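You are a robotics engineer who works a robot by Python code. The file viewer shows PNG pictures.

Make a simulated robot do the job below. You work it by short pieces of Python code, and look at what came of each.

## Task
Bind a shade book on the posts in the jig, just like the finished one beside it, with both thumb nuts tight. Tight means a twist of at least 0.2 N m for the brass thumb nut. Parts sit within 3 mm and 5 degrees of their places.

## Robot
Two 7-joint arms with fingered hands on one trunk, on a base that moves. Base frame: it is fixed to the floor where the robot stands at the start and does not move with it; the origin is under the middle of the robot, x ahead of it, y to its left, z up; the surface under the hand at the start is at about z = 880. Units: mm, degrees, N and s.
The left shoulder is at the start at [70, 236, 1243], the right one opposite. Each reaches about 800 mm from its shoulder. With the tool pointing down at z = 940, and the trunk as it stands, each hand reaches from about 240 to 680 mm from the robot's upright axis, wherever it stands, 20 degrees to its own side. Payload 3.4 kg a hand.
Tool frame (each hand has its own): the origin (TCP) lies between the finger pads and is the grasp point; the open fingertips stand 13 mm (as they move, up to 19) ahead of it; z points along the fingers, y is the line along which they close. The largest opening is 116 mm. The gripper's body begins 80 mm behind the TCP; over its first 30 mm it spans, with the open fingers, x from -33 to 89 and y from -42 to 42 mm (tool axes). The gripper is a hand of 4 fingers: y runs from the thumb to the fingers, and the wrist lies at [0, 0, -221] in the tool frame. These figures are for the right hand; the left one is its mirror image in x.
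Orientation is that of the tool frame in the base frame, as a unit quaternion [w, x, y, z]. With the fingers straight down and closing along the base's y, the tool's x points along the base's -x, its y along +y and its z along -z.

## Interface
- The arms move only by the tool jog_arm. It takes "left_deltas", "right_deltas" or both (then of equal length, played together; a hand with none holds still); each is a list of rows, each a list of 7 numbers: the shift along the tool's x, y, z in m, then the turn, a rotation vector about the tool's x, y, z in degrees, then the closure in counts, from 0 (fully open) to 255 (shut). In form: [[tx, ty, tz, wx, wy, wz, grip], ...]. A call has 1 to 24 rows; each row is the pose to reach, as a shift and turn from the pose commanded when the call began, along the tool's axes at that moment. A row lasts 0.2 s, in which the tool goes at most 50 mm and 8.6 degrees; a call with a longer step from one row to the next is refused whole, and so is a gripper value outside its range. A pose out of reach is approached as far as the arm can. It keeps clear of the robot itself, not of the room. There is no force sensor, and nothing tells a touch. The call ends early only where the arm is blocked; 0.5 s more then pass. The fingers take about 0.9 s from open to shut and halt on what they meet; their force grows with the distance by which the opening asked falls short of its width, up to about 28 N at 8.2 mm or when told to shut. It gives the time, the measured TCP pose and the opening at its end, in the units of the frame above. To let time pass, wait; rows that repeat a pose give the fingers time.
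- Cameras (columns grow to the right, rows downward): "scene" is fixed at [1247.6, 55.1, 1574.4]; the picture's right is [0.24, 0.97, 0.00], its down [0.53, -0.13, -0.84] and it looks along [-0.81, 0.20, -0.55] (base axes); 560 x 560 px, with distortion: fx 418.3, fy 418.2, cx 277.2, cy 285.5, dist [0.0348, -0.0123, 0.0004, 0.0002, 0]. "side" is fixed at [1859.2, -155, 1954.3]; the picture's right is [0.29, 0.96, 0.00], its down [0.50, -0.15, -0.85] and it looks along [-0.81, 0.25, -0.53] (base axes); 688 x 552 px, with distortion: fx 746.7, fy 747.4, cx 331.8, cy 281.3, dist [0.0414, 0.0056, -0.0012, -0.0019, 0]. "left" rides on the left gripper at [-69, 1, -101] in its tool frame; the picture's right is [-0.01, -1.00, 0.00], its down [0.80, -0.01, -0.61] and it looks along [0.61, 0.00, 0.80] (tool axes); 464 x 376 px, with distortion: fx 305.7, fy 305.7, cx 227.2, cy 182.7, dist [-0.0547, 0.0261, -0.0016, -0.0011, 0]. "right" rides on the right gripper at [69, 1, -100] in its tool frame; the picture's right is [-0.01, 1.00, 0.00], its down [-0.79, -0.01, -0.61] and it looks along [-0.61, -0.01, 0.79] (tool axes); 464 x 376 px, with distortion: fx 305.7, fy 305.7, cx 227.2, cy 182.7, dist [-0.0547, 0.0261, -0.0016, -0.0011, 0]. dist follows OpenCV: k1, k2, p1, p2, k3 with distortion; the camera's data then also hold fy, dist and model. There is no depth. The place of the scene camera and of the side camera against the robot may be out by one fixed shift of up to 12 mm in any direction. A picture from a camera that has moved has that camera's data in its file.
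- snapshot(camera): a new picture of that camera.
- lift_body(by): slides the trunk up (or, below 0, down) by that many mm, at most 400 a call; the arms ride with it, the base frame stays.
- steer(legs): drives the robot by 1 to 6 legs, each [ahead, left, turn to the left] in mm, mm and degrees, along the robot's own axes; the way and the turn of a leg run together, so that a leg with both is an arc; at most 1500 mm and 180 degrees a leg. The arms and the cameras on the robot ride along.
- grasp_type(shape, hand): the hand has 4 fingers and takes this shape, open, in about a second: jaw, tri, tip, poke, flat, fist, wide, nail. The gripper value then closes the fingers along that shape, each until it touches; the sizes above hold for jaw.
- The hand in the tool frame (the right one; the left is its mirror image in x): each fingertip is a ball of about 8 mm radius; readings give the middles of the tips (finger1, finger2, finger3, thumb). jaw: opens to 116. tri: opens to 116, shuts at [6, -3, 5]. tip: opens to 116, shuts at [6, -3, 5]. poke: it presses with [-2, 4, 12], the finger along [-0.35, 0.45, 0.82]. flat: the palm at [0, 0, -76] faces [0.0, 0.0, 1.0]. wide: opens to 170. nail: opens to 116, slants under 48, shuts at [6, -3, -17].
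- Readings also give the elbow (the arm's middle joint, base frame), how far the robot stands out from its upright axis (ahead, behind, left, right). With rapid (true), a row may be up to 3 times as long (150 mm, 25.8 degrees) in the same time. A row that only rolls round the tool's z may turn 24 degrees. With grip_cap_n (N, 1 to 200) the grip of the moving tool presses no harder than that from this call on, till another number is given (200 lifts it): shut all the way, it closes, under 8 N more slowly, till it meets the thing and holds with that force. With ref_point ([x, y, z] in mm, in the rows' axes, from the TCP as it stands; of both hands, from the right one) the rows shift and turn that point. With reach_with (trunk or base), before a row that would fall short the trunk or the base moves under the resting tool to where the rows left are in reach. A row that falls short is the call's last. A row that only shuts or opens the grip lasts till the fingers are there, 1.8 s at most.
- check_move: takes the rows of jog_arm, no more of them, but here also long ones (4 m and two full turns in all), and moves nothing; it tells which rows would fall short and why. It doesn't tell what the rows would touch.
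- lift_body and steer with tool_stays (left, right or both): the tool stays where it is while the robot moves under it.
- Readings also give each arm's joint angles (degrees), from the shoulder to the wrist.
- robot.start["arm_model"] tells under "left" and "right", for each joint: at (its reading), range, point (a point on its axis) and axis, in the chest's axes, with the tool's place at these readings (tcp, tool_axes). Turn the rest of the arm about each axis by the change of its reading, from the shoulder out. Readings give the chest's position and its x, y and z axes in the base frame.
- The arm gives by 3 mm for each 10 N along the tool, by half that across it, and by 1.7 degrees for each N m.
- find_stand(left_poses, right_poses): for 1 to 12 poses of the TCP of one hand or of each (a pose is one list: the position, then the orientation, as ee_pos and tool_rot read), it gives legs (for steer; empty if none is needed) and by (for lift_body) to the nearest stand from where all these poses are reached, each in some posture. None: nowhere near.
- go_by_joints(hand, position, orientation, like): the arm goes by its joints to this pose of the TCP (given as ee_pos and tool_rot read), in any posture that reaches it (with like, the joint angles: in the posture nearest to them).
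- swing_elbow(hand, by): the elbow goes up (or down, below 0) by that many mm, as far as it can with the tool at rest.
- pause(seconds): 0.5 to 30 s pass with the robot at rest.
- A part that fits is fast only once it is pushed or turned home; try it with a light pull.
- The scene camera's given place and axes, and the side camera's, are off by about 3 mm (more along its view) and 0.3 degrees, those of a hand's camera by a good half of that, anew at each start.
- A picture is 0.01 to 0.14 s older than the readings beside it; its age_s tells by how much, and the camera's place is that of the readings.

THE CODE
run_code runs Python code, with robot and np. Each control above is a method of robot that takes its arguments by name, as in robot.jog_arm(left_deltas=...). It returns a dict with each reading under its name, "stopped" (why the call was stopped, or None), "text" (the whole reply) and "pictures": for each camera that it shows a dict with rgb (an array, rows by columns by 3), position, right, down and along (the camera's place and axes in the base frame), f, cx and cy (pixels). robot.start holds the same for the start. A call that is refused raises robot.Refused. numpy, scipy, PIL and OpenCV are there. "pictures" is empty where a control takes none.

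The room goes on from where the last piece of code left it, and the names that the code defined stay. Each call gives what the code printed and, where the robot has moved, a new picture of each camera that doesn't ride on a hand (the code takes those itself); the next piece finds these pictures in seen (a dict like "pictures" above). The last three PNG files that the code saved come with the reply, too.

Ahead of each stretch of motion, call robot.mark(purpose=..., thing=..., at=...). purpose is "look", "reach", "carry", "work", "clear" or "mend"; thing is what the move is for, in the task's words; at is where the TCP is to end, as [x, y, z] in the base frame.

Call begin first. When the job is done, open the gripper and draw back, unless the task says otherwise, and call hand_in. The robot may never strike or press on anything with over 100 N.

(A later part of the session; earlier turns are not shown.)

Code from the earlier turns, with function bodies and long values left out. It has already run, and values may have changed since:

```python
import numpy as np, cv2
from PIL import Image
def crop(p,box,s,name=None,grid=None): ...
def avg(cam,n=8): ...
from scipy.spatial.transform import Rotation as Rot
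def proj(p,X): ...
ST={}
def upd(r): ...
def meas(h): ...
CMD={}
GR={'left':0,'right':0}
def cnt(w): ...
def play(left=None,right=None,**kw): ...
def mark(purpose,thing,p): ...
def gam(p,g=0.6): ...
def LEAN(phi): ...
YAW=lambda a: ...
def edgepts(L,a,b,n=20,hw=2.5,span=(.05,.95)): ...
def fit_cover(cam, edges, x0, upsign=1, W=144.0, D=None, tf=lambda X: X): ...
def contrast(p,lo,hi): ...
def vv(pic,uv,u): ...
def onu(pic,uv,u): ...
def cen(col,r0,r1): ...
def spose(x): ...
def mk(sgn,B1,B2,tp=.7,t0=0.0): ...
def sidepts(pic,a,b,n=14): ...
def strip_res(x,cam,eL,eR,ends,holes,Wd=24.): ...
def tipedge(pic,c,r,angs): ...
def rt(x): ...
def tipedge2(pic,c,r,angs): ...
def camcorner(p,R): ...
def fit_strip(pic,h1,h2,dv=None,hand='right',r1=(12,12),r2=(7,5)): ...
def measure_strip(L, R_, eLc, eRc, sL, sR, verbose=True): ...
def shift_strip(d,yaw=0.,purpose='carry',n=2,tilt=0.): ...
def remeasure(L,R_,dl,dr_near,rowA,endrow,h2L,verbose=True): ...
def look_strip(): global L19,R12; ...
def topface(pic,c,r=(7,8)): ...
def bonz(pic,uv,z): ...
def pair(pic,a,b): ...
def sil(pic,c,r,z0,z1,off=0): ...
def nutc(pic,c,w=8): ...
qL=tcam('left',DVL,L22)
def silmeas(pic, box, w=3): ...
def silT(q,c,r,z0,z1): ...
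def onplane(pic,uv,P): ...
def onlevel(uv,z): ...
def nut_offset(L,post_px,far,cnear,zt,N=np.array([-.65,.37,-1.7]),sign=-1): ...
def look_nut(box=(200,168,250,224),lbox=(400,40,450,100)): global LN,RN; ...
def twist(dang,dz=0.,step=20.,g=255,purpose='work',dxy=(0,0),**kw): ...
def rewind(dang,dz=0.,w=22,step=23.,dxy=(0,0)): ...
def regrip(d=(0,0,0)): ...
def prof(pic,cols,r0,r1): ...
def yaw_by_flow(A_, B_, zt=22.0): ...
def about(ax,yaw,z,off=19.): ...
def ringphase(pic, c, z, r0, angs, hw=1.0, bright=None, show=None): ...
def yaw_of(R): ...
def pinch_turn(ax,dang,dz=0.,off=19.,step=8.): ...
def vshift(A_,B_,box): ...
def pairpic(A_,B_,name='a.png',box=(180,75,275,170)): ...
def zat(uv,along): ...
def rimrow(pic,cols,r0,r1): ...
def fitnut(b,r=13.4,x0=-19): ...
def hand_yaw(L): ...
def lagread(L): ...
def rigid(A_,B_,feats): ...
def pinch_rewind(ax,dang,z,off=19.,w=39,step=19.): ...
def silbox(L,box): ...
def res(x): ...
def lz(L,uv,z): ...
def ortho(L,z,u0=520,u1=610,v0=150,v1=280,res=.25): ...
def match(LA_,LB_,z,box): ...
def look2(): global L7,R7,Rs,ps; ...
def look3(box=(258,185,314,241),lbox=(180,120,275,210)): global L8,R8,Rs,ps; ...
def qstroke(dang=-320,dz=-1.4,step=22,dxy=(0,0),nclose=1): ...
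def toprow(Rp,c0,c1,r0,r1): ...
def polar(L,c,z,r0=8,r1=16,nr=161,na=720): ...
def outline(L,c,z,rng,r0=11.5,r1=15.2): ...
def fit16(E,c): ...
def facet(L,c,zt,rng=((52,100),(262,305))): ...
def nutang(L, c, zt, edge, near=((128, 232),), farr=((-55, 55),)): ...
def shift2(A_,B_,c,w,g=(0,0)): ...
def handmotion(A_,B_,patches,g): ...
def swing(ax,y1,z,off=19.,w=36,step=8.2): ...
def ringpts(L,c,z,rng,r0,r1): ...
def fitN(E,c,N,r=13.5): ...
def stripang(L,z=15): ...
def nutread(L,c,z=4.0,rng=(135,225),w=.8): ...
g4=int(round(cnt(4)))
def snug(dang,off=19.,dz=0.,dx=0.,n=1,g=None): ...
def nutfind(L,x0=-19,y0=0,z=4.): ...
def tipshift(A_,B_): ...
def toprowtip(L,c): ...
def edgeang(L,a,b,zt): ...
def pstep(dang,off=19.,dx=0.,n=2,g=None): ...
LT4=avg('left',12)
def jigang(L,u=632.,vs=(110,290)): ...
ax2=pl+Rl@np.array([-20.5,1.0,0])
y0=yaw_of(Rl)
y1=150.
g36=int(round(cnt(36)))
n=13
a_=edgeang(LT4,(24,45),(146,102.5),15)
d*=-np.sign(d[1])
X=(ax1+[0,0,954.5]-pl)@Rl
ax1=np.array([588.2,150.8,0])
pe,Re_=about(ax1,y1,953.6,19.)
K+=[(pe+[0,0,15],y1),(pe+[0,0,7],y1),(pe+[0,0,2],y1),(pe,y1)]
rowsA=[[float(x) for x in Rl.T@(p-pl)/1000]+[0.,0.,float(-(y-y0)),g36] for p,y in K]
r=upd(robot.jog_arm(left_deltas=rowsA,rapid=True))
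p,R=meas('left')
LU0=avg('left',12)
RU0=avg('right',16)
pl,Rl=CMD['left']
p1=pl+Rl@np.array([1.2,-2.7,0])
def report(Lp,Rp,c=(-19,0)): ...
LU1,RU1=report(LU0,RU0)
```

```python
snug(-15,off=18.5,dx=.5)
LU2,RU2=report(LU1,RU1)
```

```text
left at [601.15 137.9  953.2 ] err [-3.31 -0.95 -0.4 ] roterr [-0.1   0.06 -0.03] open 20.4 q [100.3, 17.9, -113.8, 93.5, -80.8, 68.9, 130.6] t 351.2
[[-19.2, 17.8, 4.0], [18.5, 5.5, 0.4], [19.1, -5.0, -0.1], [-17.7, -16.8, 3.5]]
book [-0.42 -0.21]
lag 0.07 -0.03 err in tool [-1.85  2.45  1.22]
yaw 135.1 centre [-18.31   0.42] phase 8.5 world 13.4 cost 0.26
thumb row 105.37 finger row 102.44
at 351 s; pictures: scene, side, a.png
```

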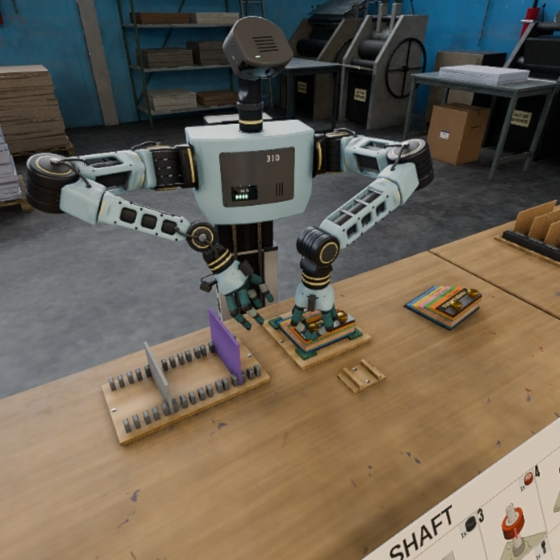

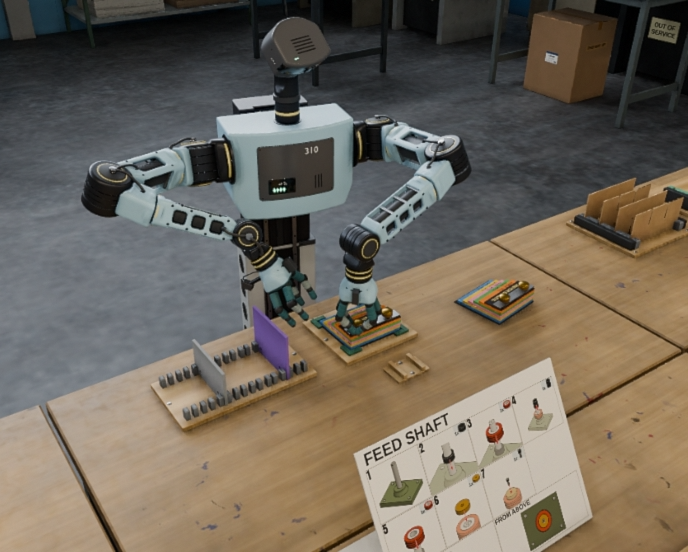

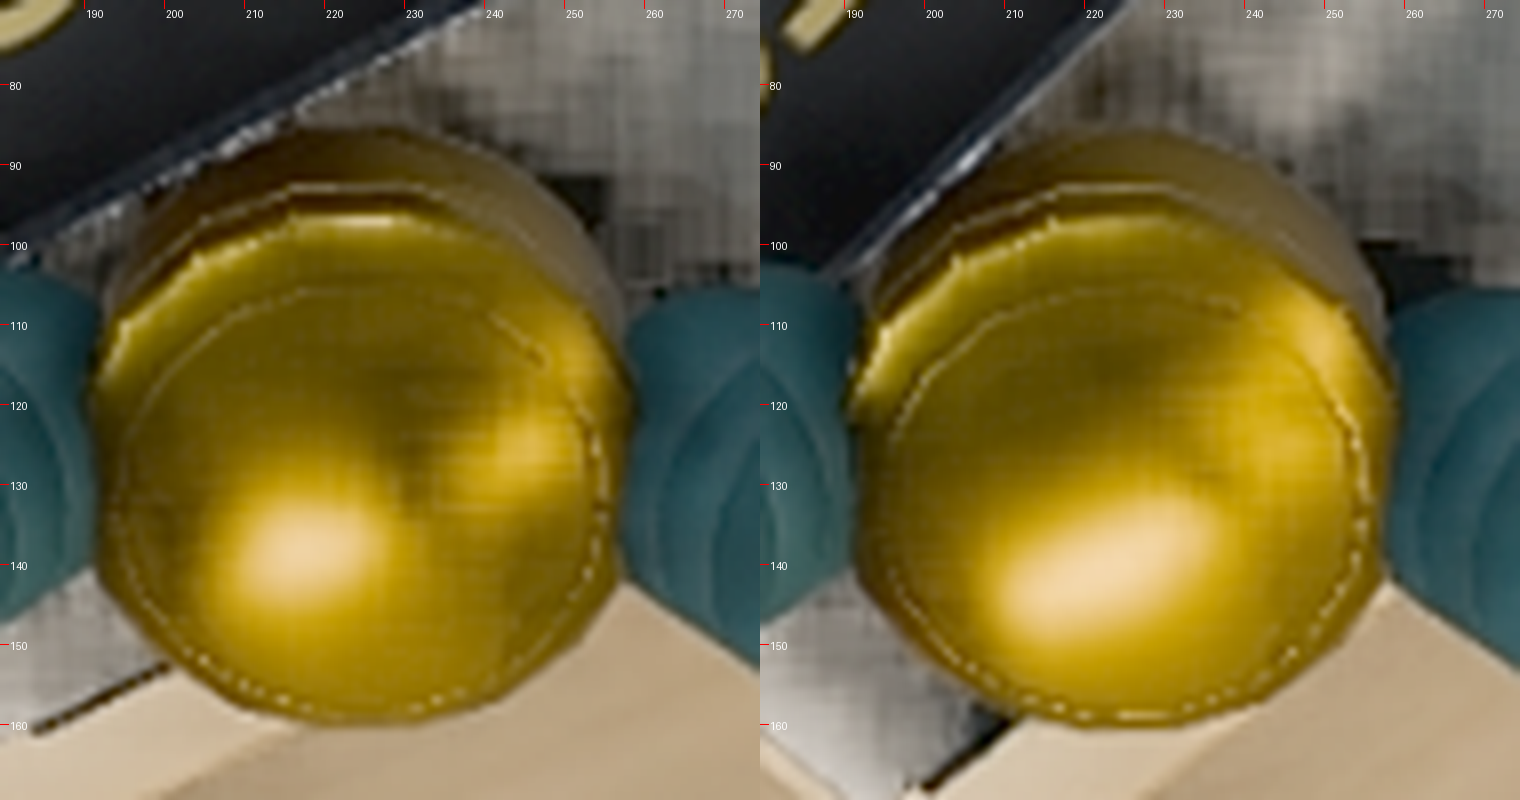

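```python
TURN1=15
snug(-27,off=18.6,dx=.2,n=2); TURN1+=27
LU3,RU3=report(LU2,RU2)
```

```text
left at [595.09 132.74 953.2 ] err [-2.03 -1.39 -0.4 ] roterr [0.08 0.24 0.33] open 20.4 q [99.2, 17.4, -112.2, 93.6, -81.9, 70.2, 105.1] t 352.2
[[-19.2, 17.8, 4.0], [18.5, 5.5, 0.4], [19.1, -5.0, -0.1], [-18.6, -16.4, 2.8]]
book [-0.17  0.38]
lag 0.28 0.33 err in tool [0.26 2.59 0.65]
yaw 108.3 centre [-18.7    0.47] phase 4.9 world 16.6 cost 0.18
thumb row 104.31 finger row 102.51
at 352 s; pictures: scene, side, a.png
```

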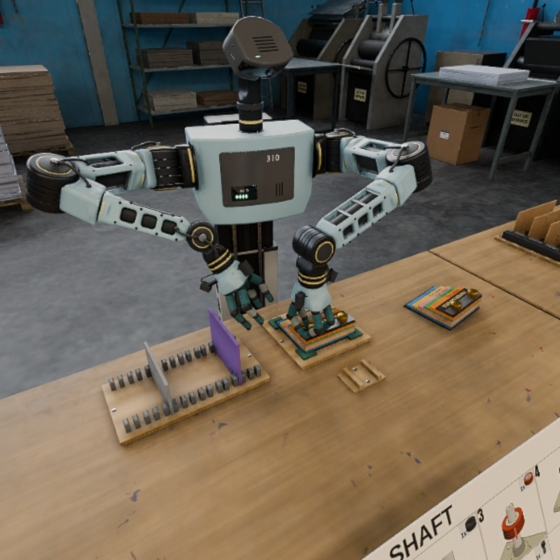

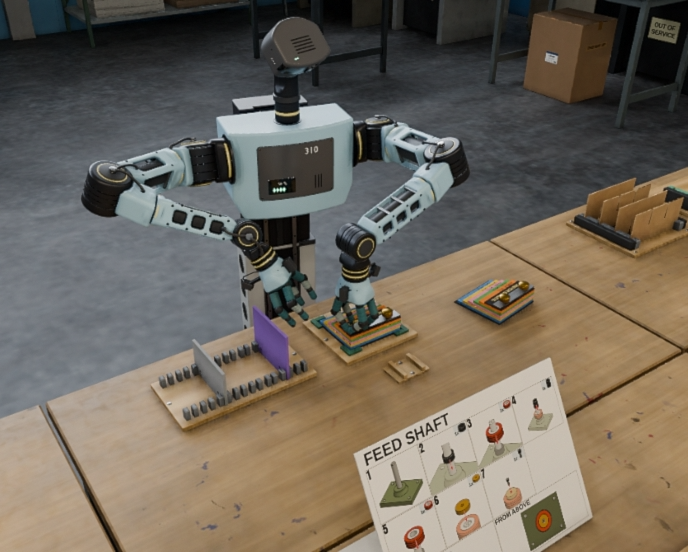

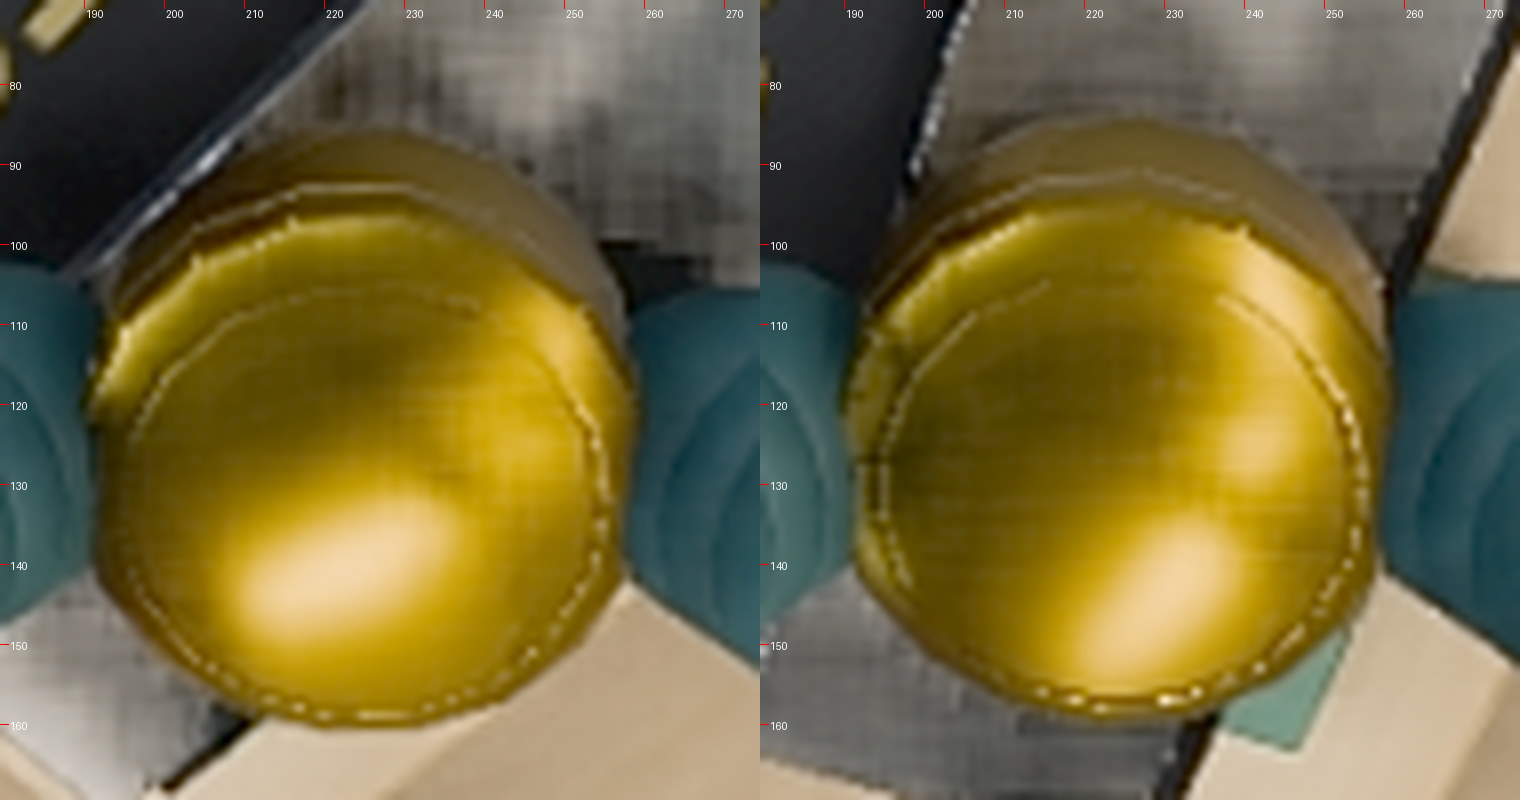

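```python
snug(-12,off=18.8,dx=.1,n=1); TURN1+=12
LU4,RU4=report(LU3,RU3)
```

```text
left at [590.28 131.38 953.3 ] err [-3.   -1.83 -0.3 ] roterr [-0.22  0.27  0.1 ] open 20.4 q [98.7, 17.6, -111.5, 94.3, -82.6, 70.5, 93.9] t 353.1
[[-19.2, 17.8, 4.0], [18.5, 5.5, 0.4], [19.1, -5.0, -0.1], [-17.7, -16.7, 3.0]]
book [-0.29  1.35]
lag 0.37 0.1 err in tool [1.26 2.77 1.24]
yaw 96.4 centre [-20.56   0.31] phase 17.0 world 0.6 cost 0.17
thumb row 93.57 finger row 102.51
at 353 s; pictures: scene, side, a.png
```

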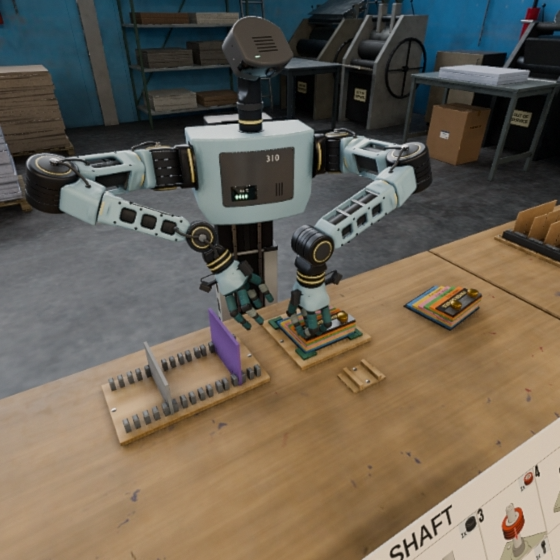

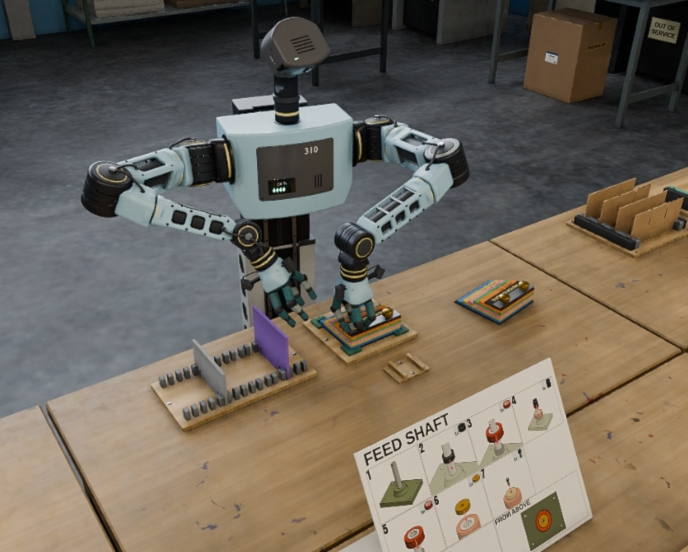

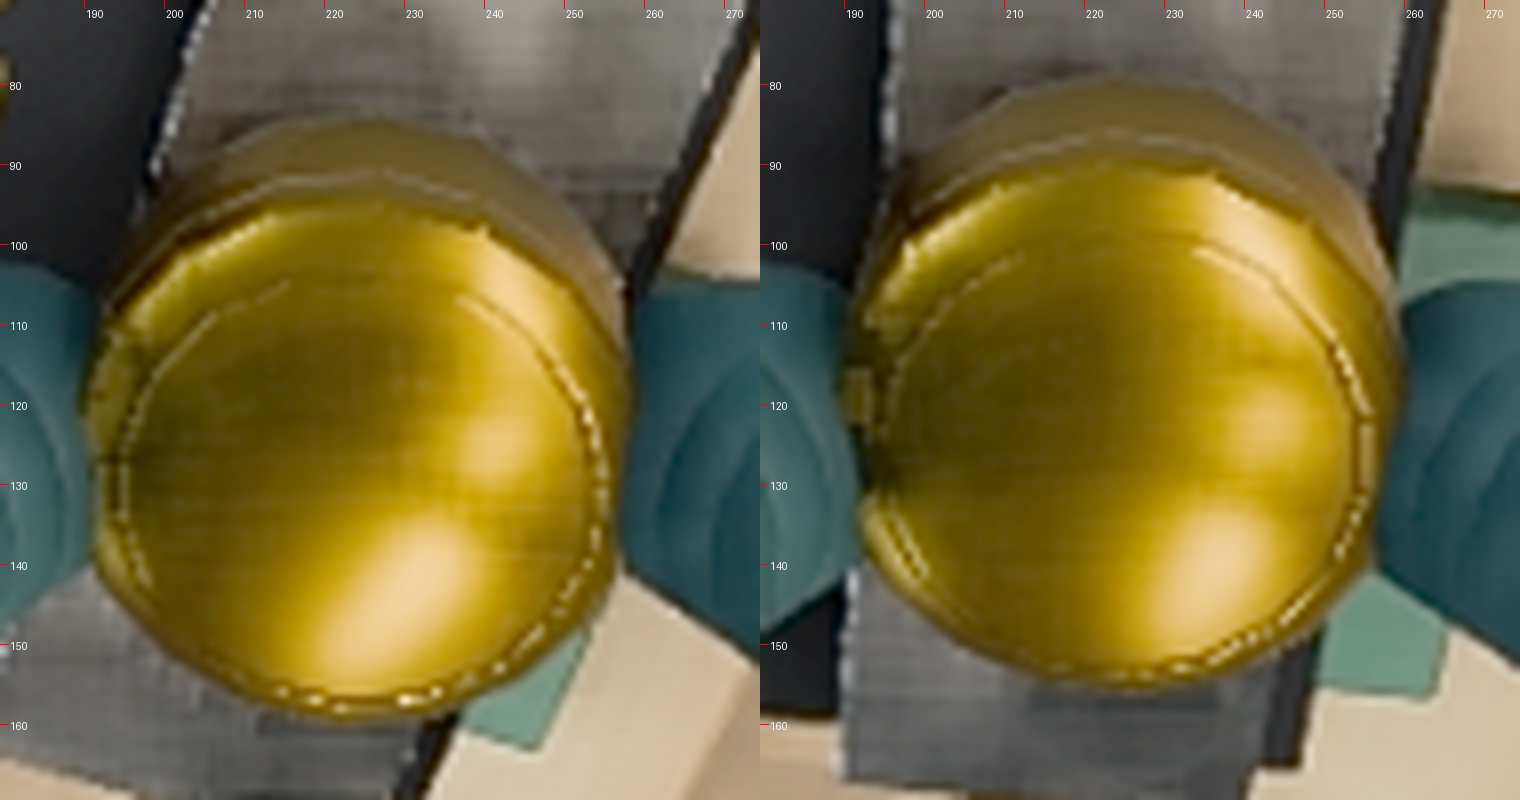

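```python
snug(-12,off=20.,dx=-1.3,n=1); TURN1+=12
LU5,RU5=report(LU4,RU4)
```

```text
left at [587.75 133.71 953.8 ] err [-1.48 -0.79  0.2 ] roterr [0.13 0.22 0.13] open 20.3 q [98.5, 18.0, -111.1, 95.3, -83.1, 71.1, 82.7] t 353.8
[[-19.2, 17.8, 4.0], [18.5, 5.5, 0.4], [19.1, -5.0, -0.1], [-19.1, -17.2, 2.8]]
book [-0.74  0.32]
lag 0.39 0.13 err in tool [0.29 1.88 0.02]
yaw 84.4 centre [-18.59   0.24] phase 7.7 world 3.3 cost 0.18
thumb row 92.79 finger row 102.44
at 354 s; pictures: scene, side, a.png
```

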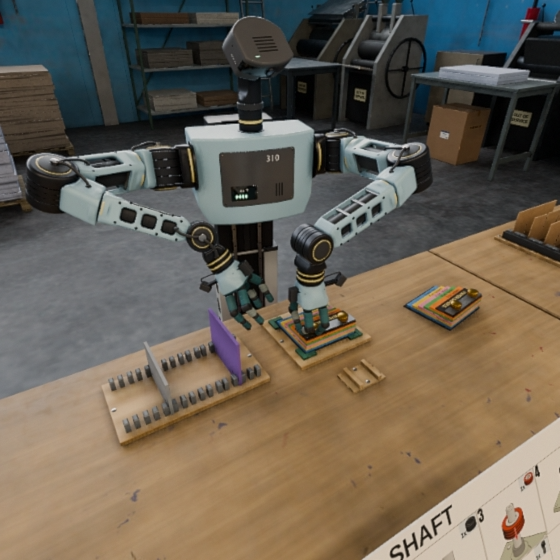

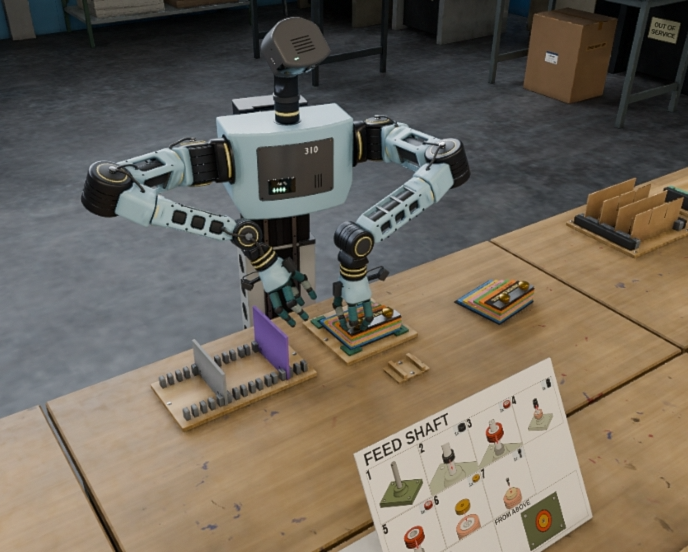

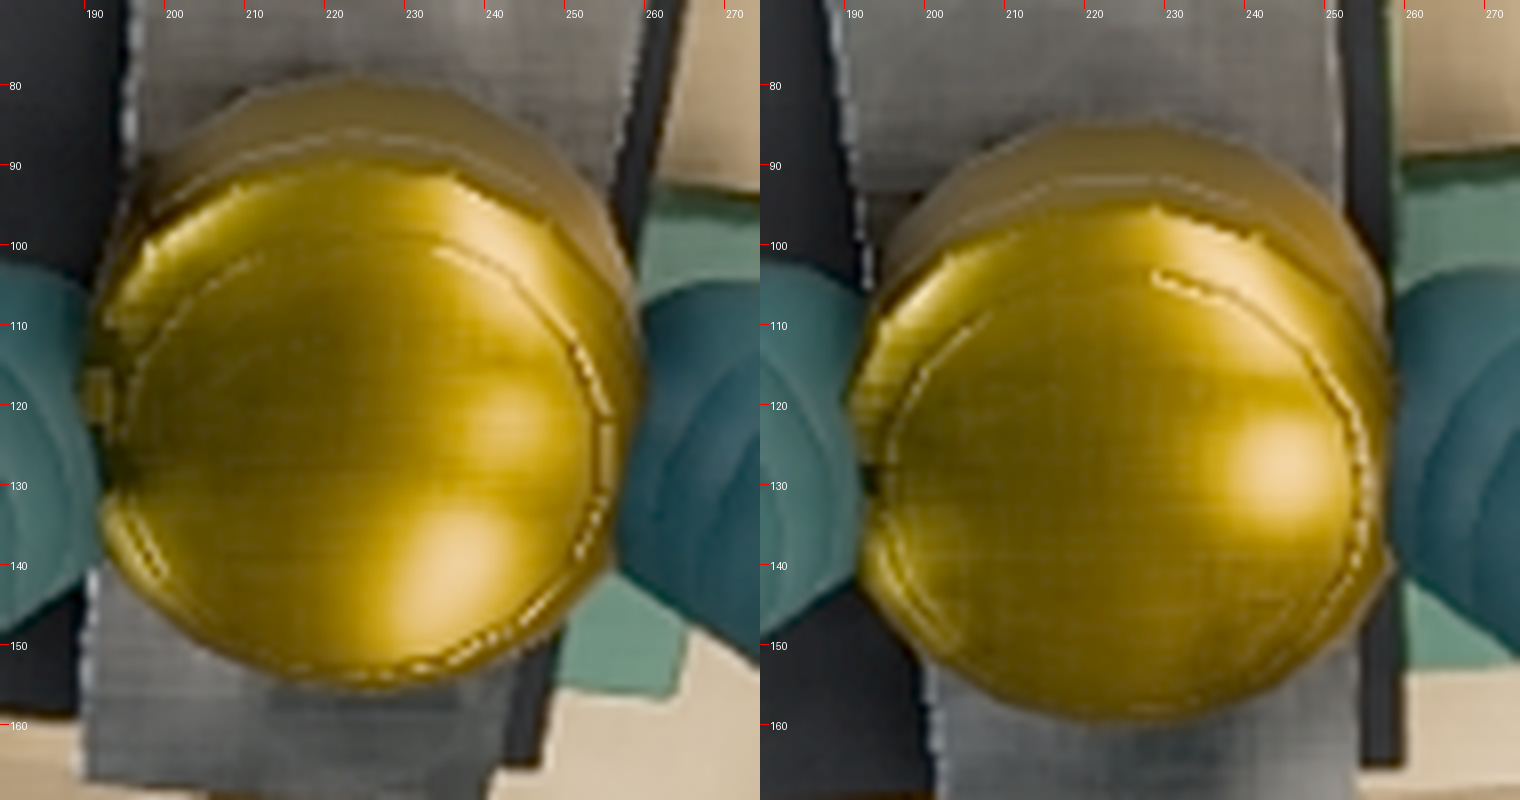

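```python
snug(-12,off=18.7,dx=.1,n=1); TURN1+=12
LU6,RU6=report(LU5,RU5)
```

```text
left at [583.1  133.87 953.8 ] err [-2.28 -1.35  0.2 ] roterr [0.2  0.36 0.29] open 20.3 q [98.1, 18.2, -110.6, 96.2, -83.8, 71.3, 71.7] t 354.5
[[-19.2, 17.8, 4.0], [18.5, 5.5, 0.4], [19.1, -5.0, -0.1], [-19.1, -17.2, 2.8]]
book [ 1.43 -1.03]
lag 0.39 0.29 err in tool [1.75 1.97 0.86]
yaw 72.4 centre [-18.08   0.09] phase 3.6 world 11.2 cost 0.16
thumb row 102.42 finger row 102.56
at 355 s; pictures: scene, side, a.png
```

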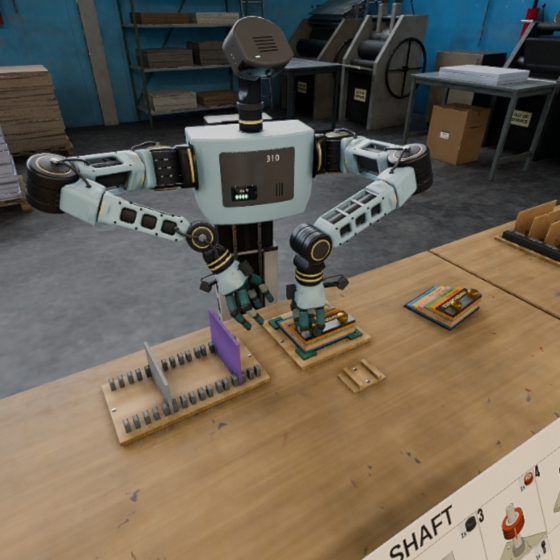

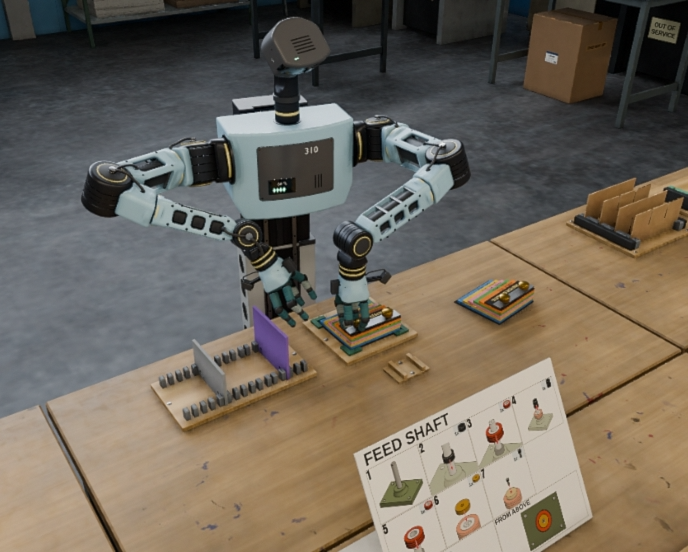

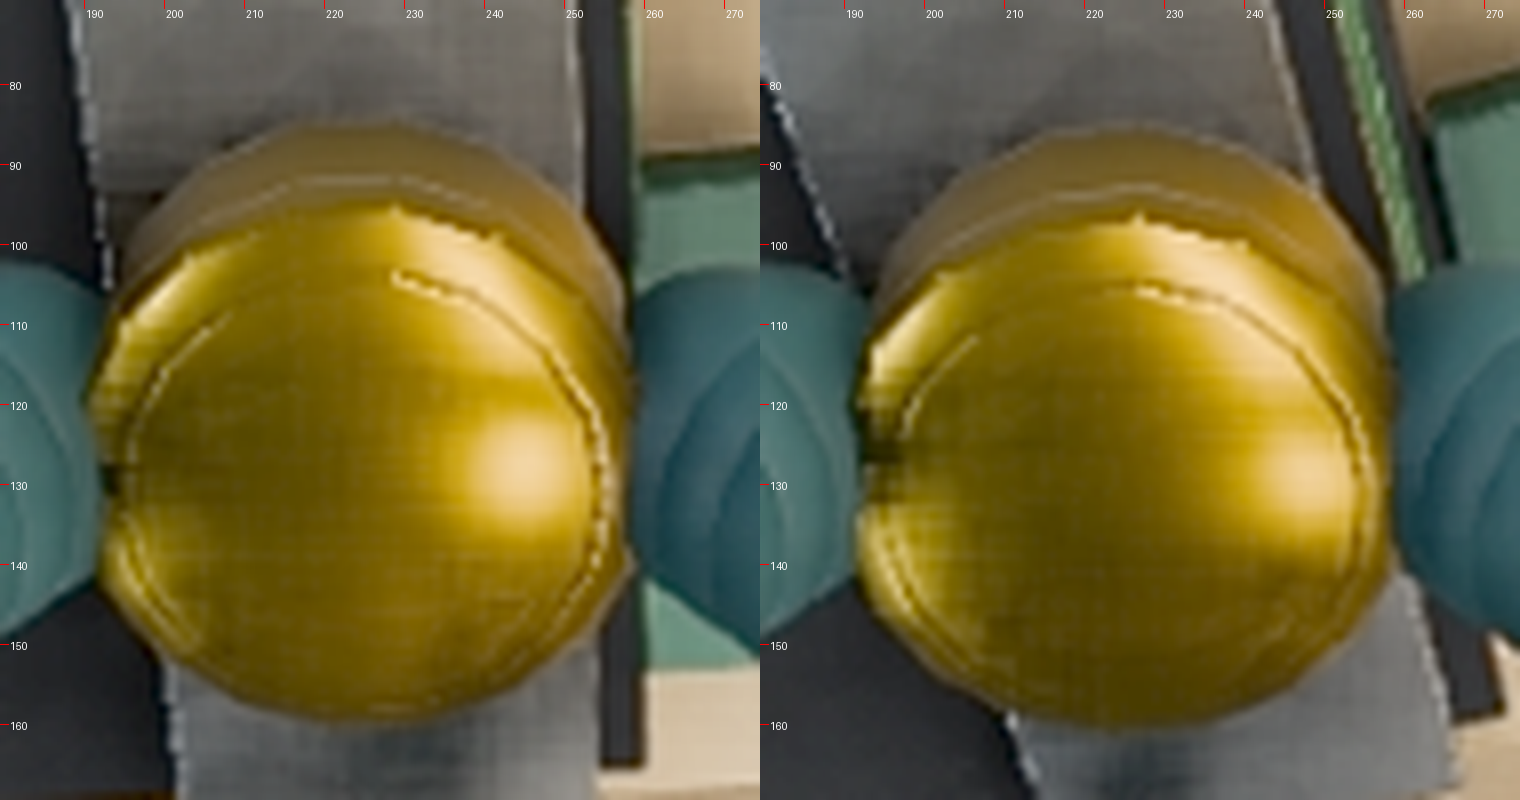

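```python
pl,Rl=CMD['left']; mark('work','brass thumb nut',pl); play(left=[(pl,Rl,cnt(36))])
LU7,RU7=report(LU6,RU6)
im=Image.new('RGB',(1856,752)); im.paste(crop(gam(LU6),(0,0,464,376),2,None,grid=20),(0,0)); im.paste(crop(gam(LU7),(0,0,464,376),2,None,grid=20),(928,0)); im.save('b.png')
```

```text
left at [582.72 133.99 953.9 ] err [-2.66 -1.23  0.3 ] roterr [0.15 0.21 0.13] open 36.8 q [98.2, 18.1, -110.6, 96.1, -83.6, 71.6, 71.2] t 356.2
[[-18.8, 25.0, 4.2], [18.3, 26.1, 4.0], [18.4, -26.1, 3.8], [-18.4, -25.7, 3.6]]
book [-0.08 -0.54]
lag 0.16 0.13 err in tool [ 2.39  2.45 -0.11]
yaw 72.2 centre [-16.59   0.29] phase 2.0 world 9.9 cost 0.18
thumb row 112.19 finger row 93.07
at 356 s; pictures: scene, side, a.png, b.png
```

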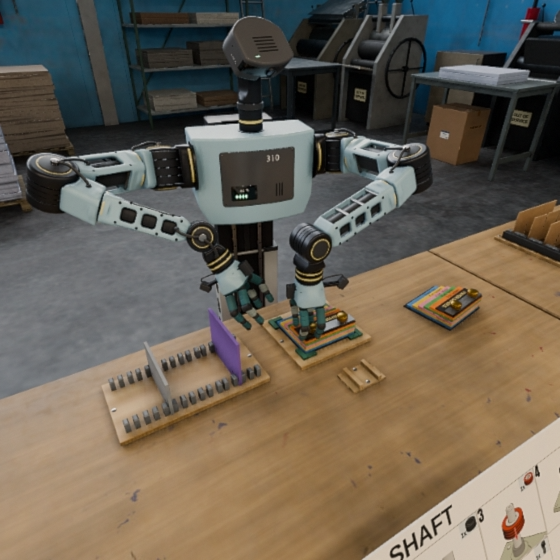

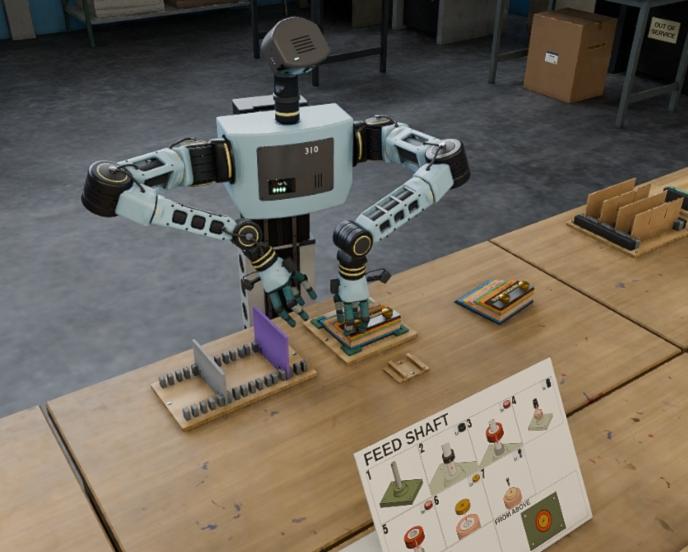

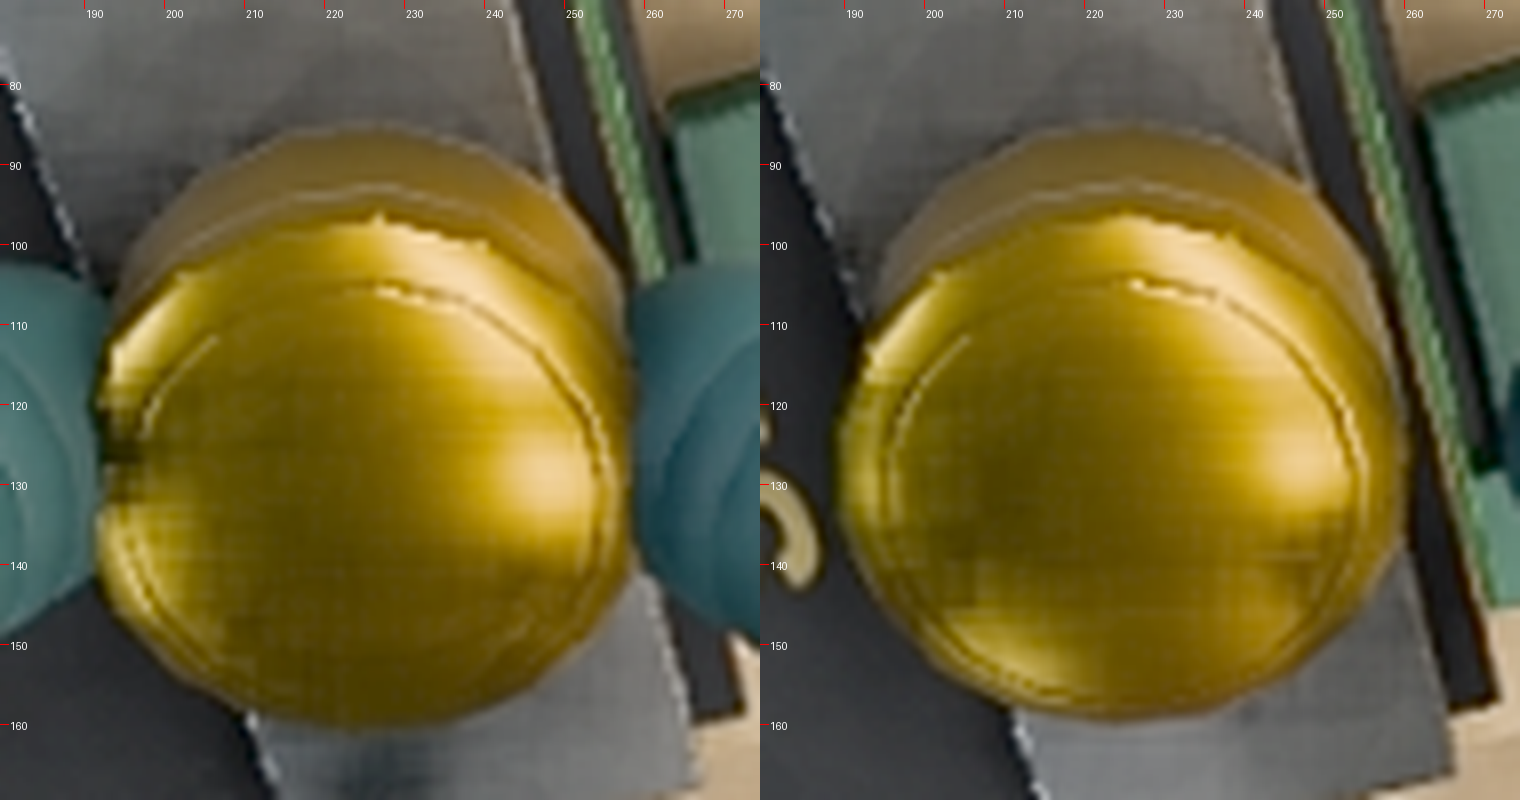

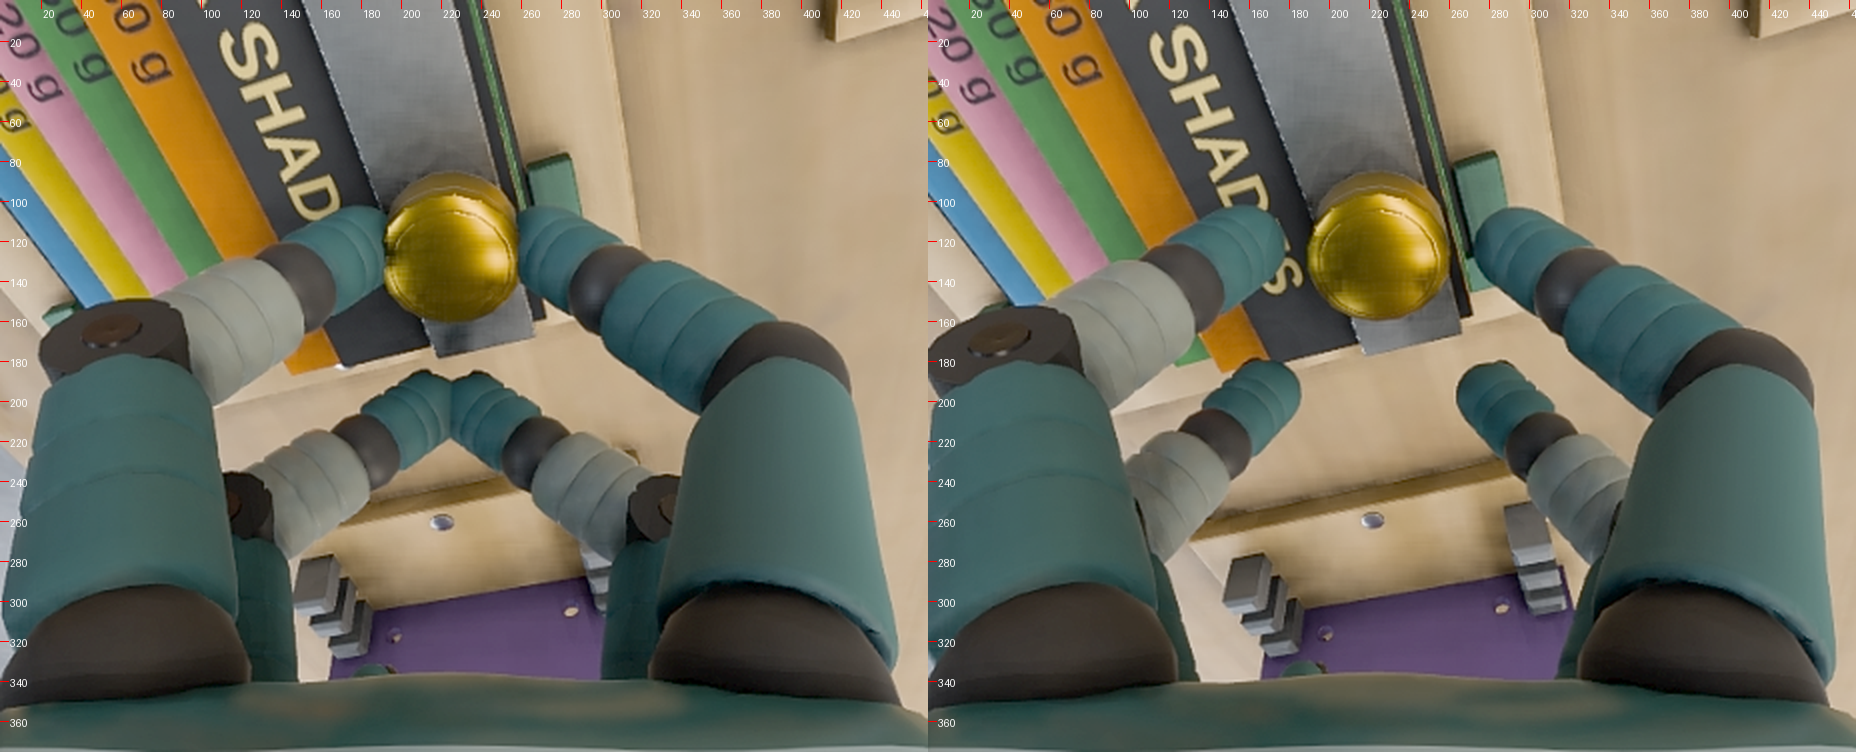

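```python
handmotion(LU6,LU7,[(221,260,8,893),(285,305,7,960),(197,317,7,960),(283,79,6,900),(267,83,4,900),(416,17,7,884),(160,282,9,914),(170,312,9,914)],(.5,-1))
handmotion(LU6,LU7,[(125,30,14,934),(150,85,12,934),(75,25,14,930),(218,175,5,937),(265,165,5,937),(20,35,12,918)],(0,0))
```

```text
(221, 260) [ 1.3  -1.15]; (285, 305) [ 1.42 -1.44]; (197, 317) [ 1.52 -0.72]; (283, 79) [-0.58 -1.2 ]; (267, 83) [-0.31 -1.22]; (416, 17) [-1.82 -1.74]; (160, 282) [ 1.67 -0.71]; (170, 312) [ 1.74 -0.92]; 
shift [-0.06  0.17 -0.81] turn about tool x,y,z [0.22 0.05 0.43] rms 0.25821131644737516
(125, 30) [0.59 0.91]; (150, 85) [ 0.48 -0.02]; (75, 25) [1.63 1.29]; (218, 175) [ 0.53 -0.98]; (265, 165) [-0.26 -1.77]; (20, 35) [2.37 1.36]; 
shift [-0.35  0.03 -1.56] turn about tool x,y,z [-0.04  0.01  0.38] rms 0.16085856176745414
at 356 s; pictures: none, as the robot has not moved
```

```python
pl,Rl=CMD['left']; a_=pl+Rl@np.array([-18.3,.3,0]); b_=np.array([607.04,143.04,0])+YAW(150)@np.array([-18.3,.4,0]); print(a_,b_)
ax1=np.r_[(.3*a_+.7*b_)[:2],0]
swing(ax1,150,953.6,off=19.)
LV0=avg('left',12); RV0=avg('right',16); pairpic(LU1,LV0,box=(180,70,275,170)); nutfind(LV0,-19,0)
```

```text
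[590.75 152.72 953.6 ] [590.99 151.84   0.  ]
left at [603.7  142.87 953.6 ] err [-3.67  0.27  0.  ] roterr [ 0.15  0.06 -0.11] open 36.8 q [100.7, 18.4, -113.8, 93.3, -80.3, 69.4, 144.6] t 358.8
yaw 149.9 centre [-19.21   0.68] phase 0.0 world 10.2 cost 0.2
at 359 s; pictures: scene, side, a.png
```

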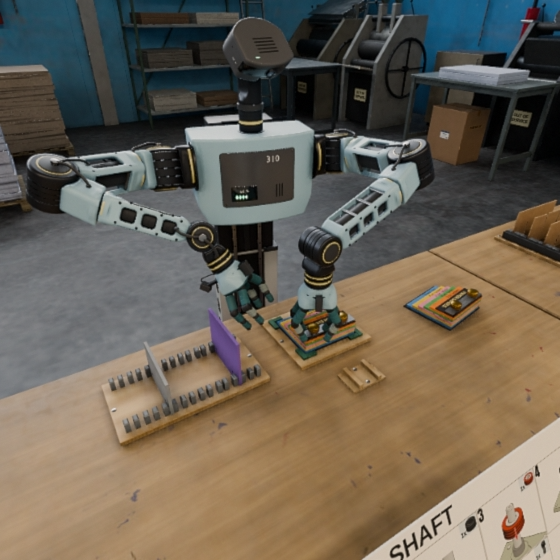

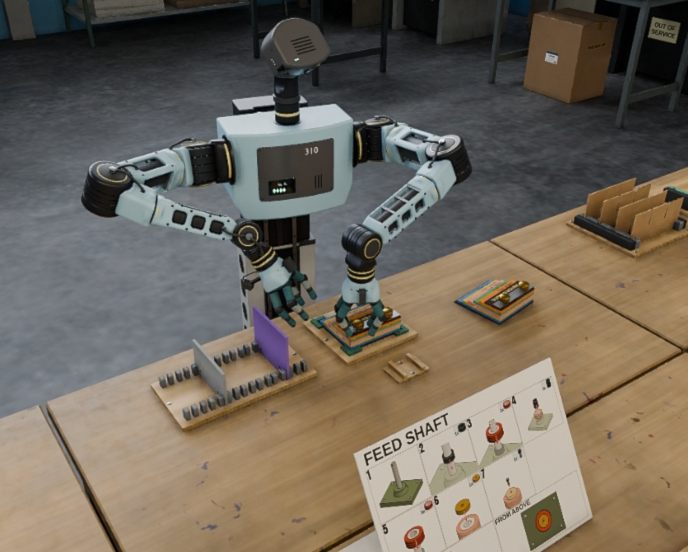

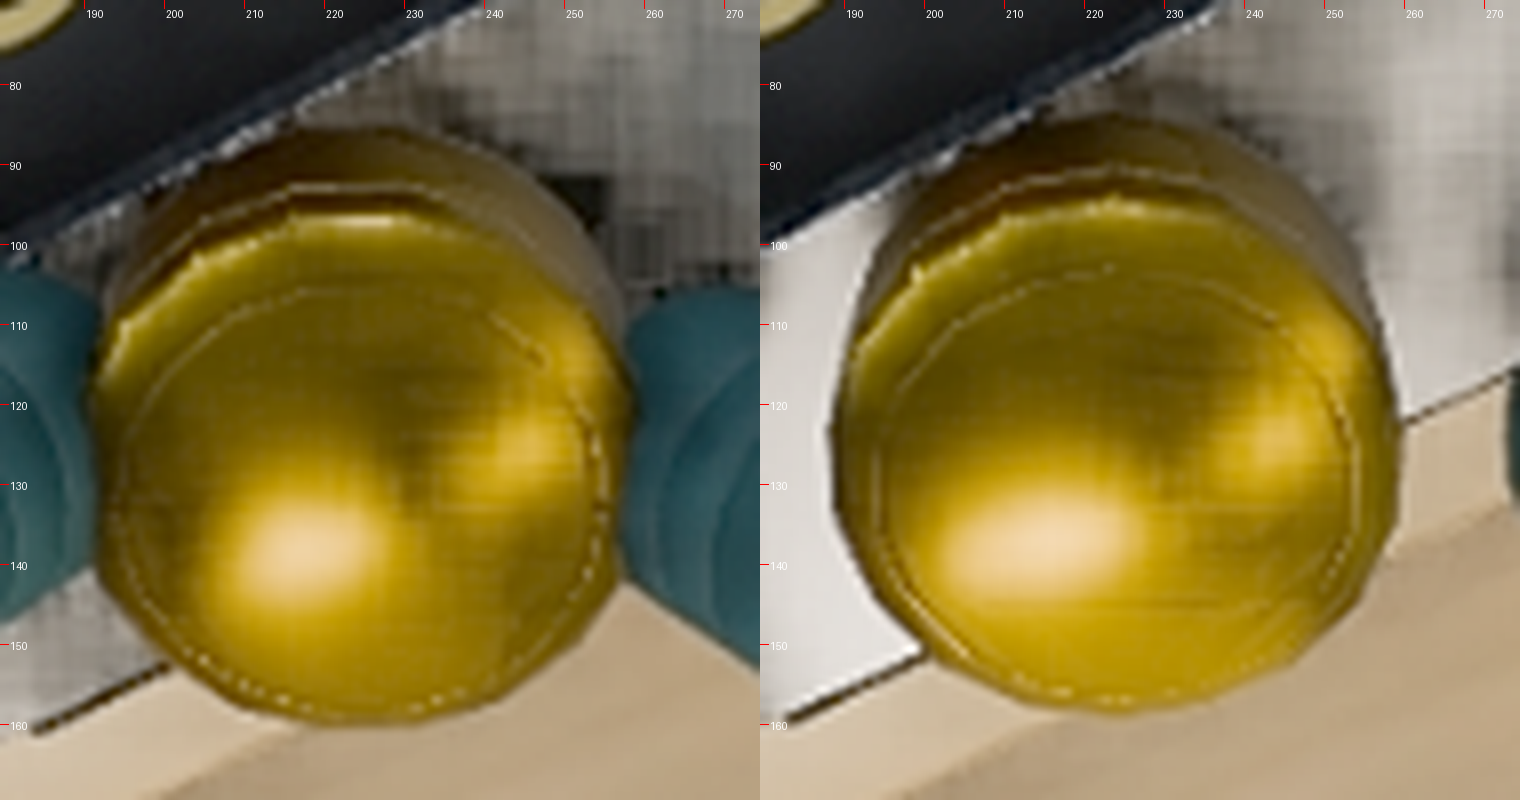

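```python
pl,Rl=CMD['left']; mark('work','brass thumb nut',pl); play(left=[(pl,Rl,g4)])
LV1,RV1=report(LV0,RV0)
```

```text
left at [603.44 142.01 953.5 ] err [-3.93 -0.59 -0.1 ] roterr [-0.16  0.2  -0.23] open 16.3 q [100.6, 18.4, -113.9, 93.4, -80.4, 69.3, 144.6] t 360.0
[[-19.1, 15.1, 4.1], [18.8, 4.5, 0.4], [19.7, -3.3, -1.1], [-18.9, -13.4, 2.9]]
book [-2.23 -0.04]
lag -0.19 -0.23 err in tool [-4.68  2.02  0.98]
yaw 149.8 centre [-15.98   0.62] phase 19.1 world 9.3 cost 0.23
thumb row 103.97 finger row 103.1
at 360 s; pictures: scene, side, a.png
```

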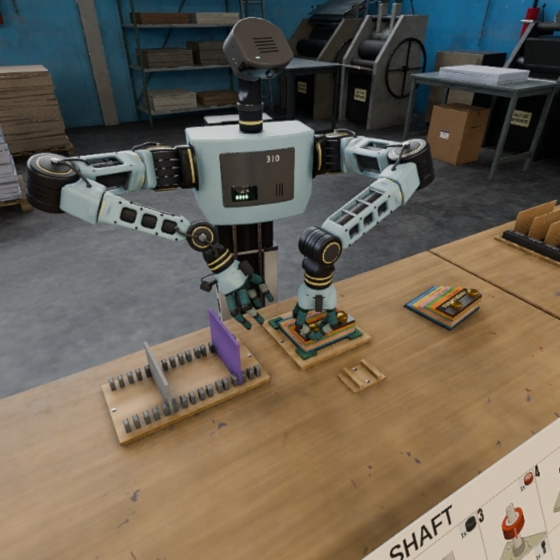

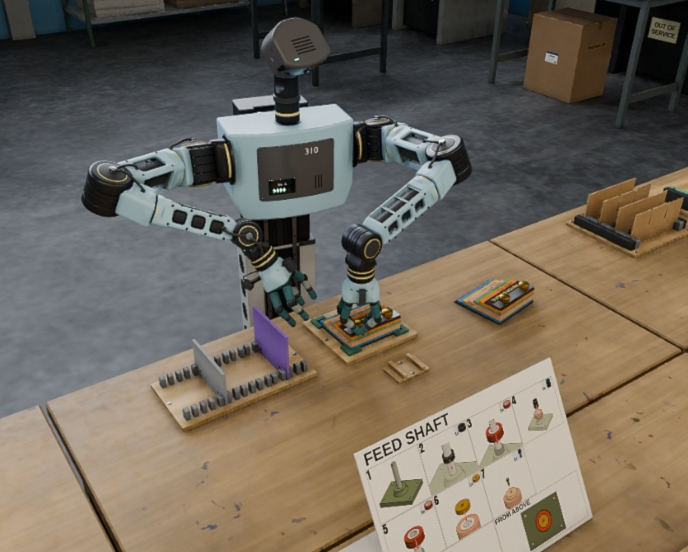

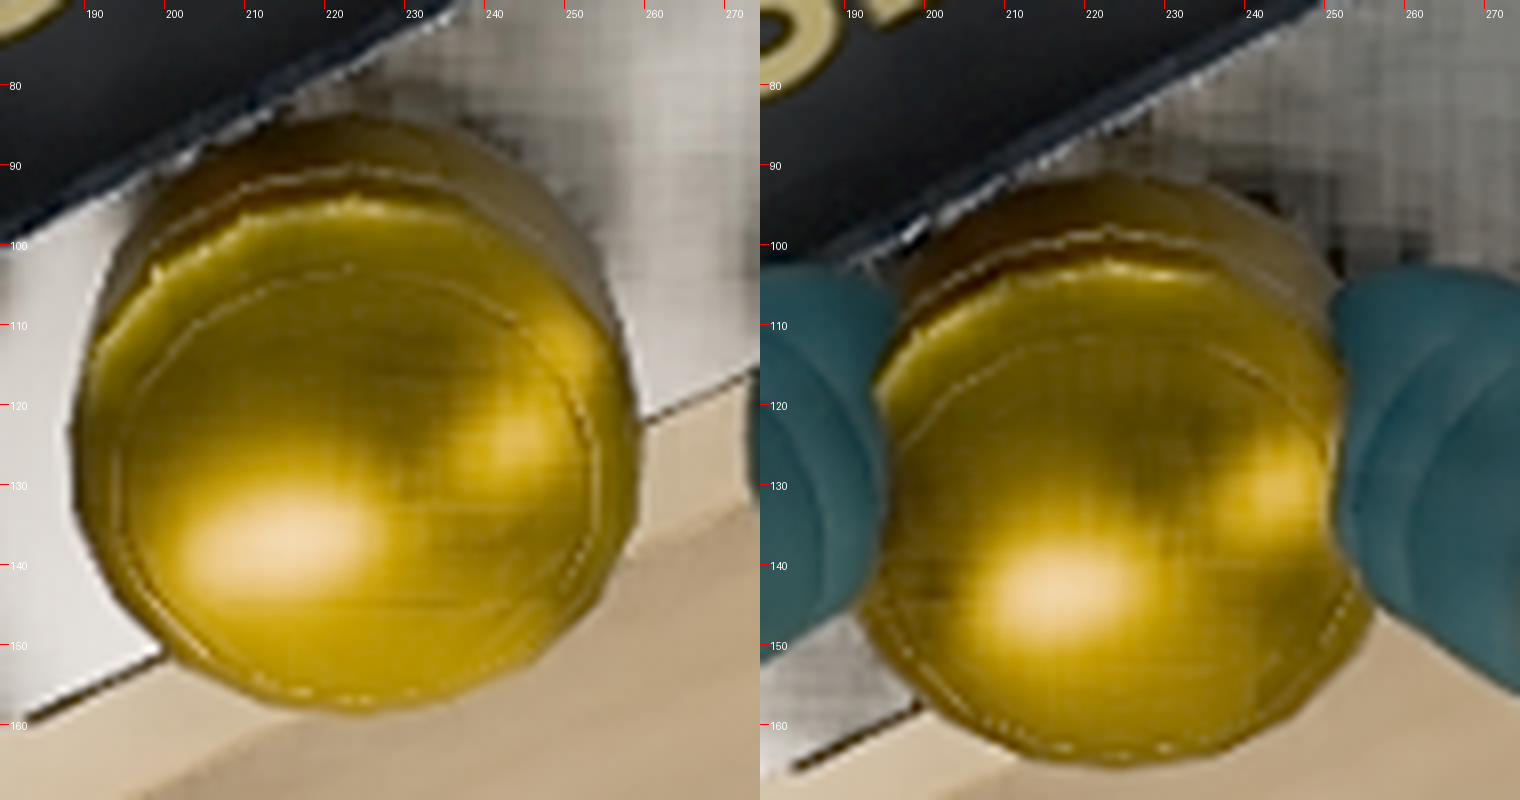

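```python
pl,Rl=CMD['left']; mark('mend','brass thumb nut',pl); play(left=[(pl,Rl,cnt(36))])
LV2=avg('left',12); RV2=avg('right',16); pairpic(LV1,LV2,box=(180,70,275,175)); c=nutfind(LV2,-17.5,0); print(vshift(RV0,RV2,(320,45,350,75)))
```

```text
left at [604.97 141.86 954.7 ] err [-2.41 -0.74  1.1 ] roterr [-0.06  0.15 -0.11] open 35.8 q [100.7, 18.3, -113.8, 93.2, -80.3, 69.4, 144.5] t 361.2
yaw 149.9 centre [-18.67   0.22] phase 19.3 world 9.4 cost 0.25
[-1.44  0.44]
at 361 s; pictures: scene, side, a.png
```

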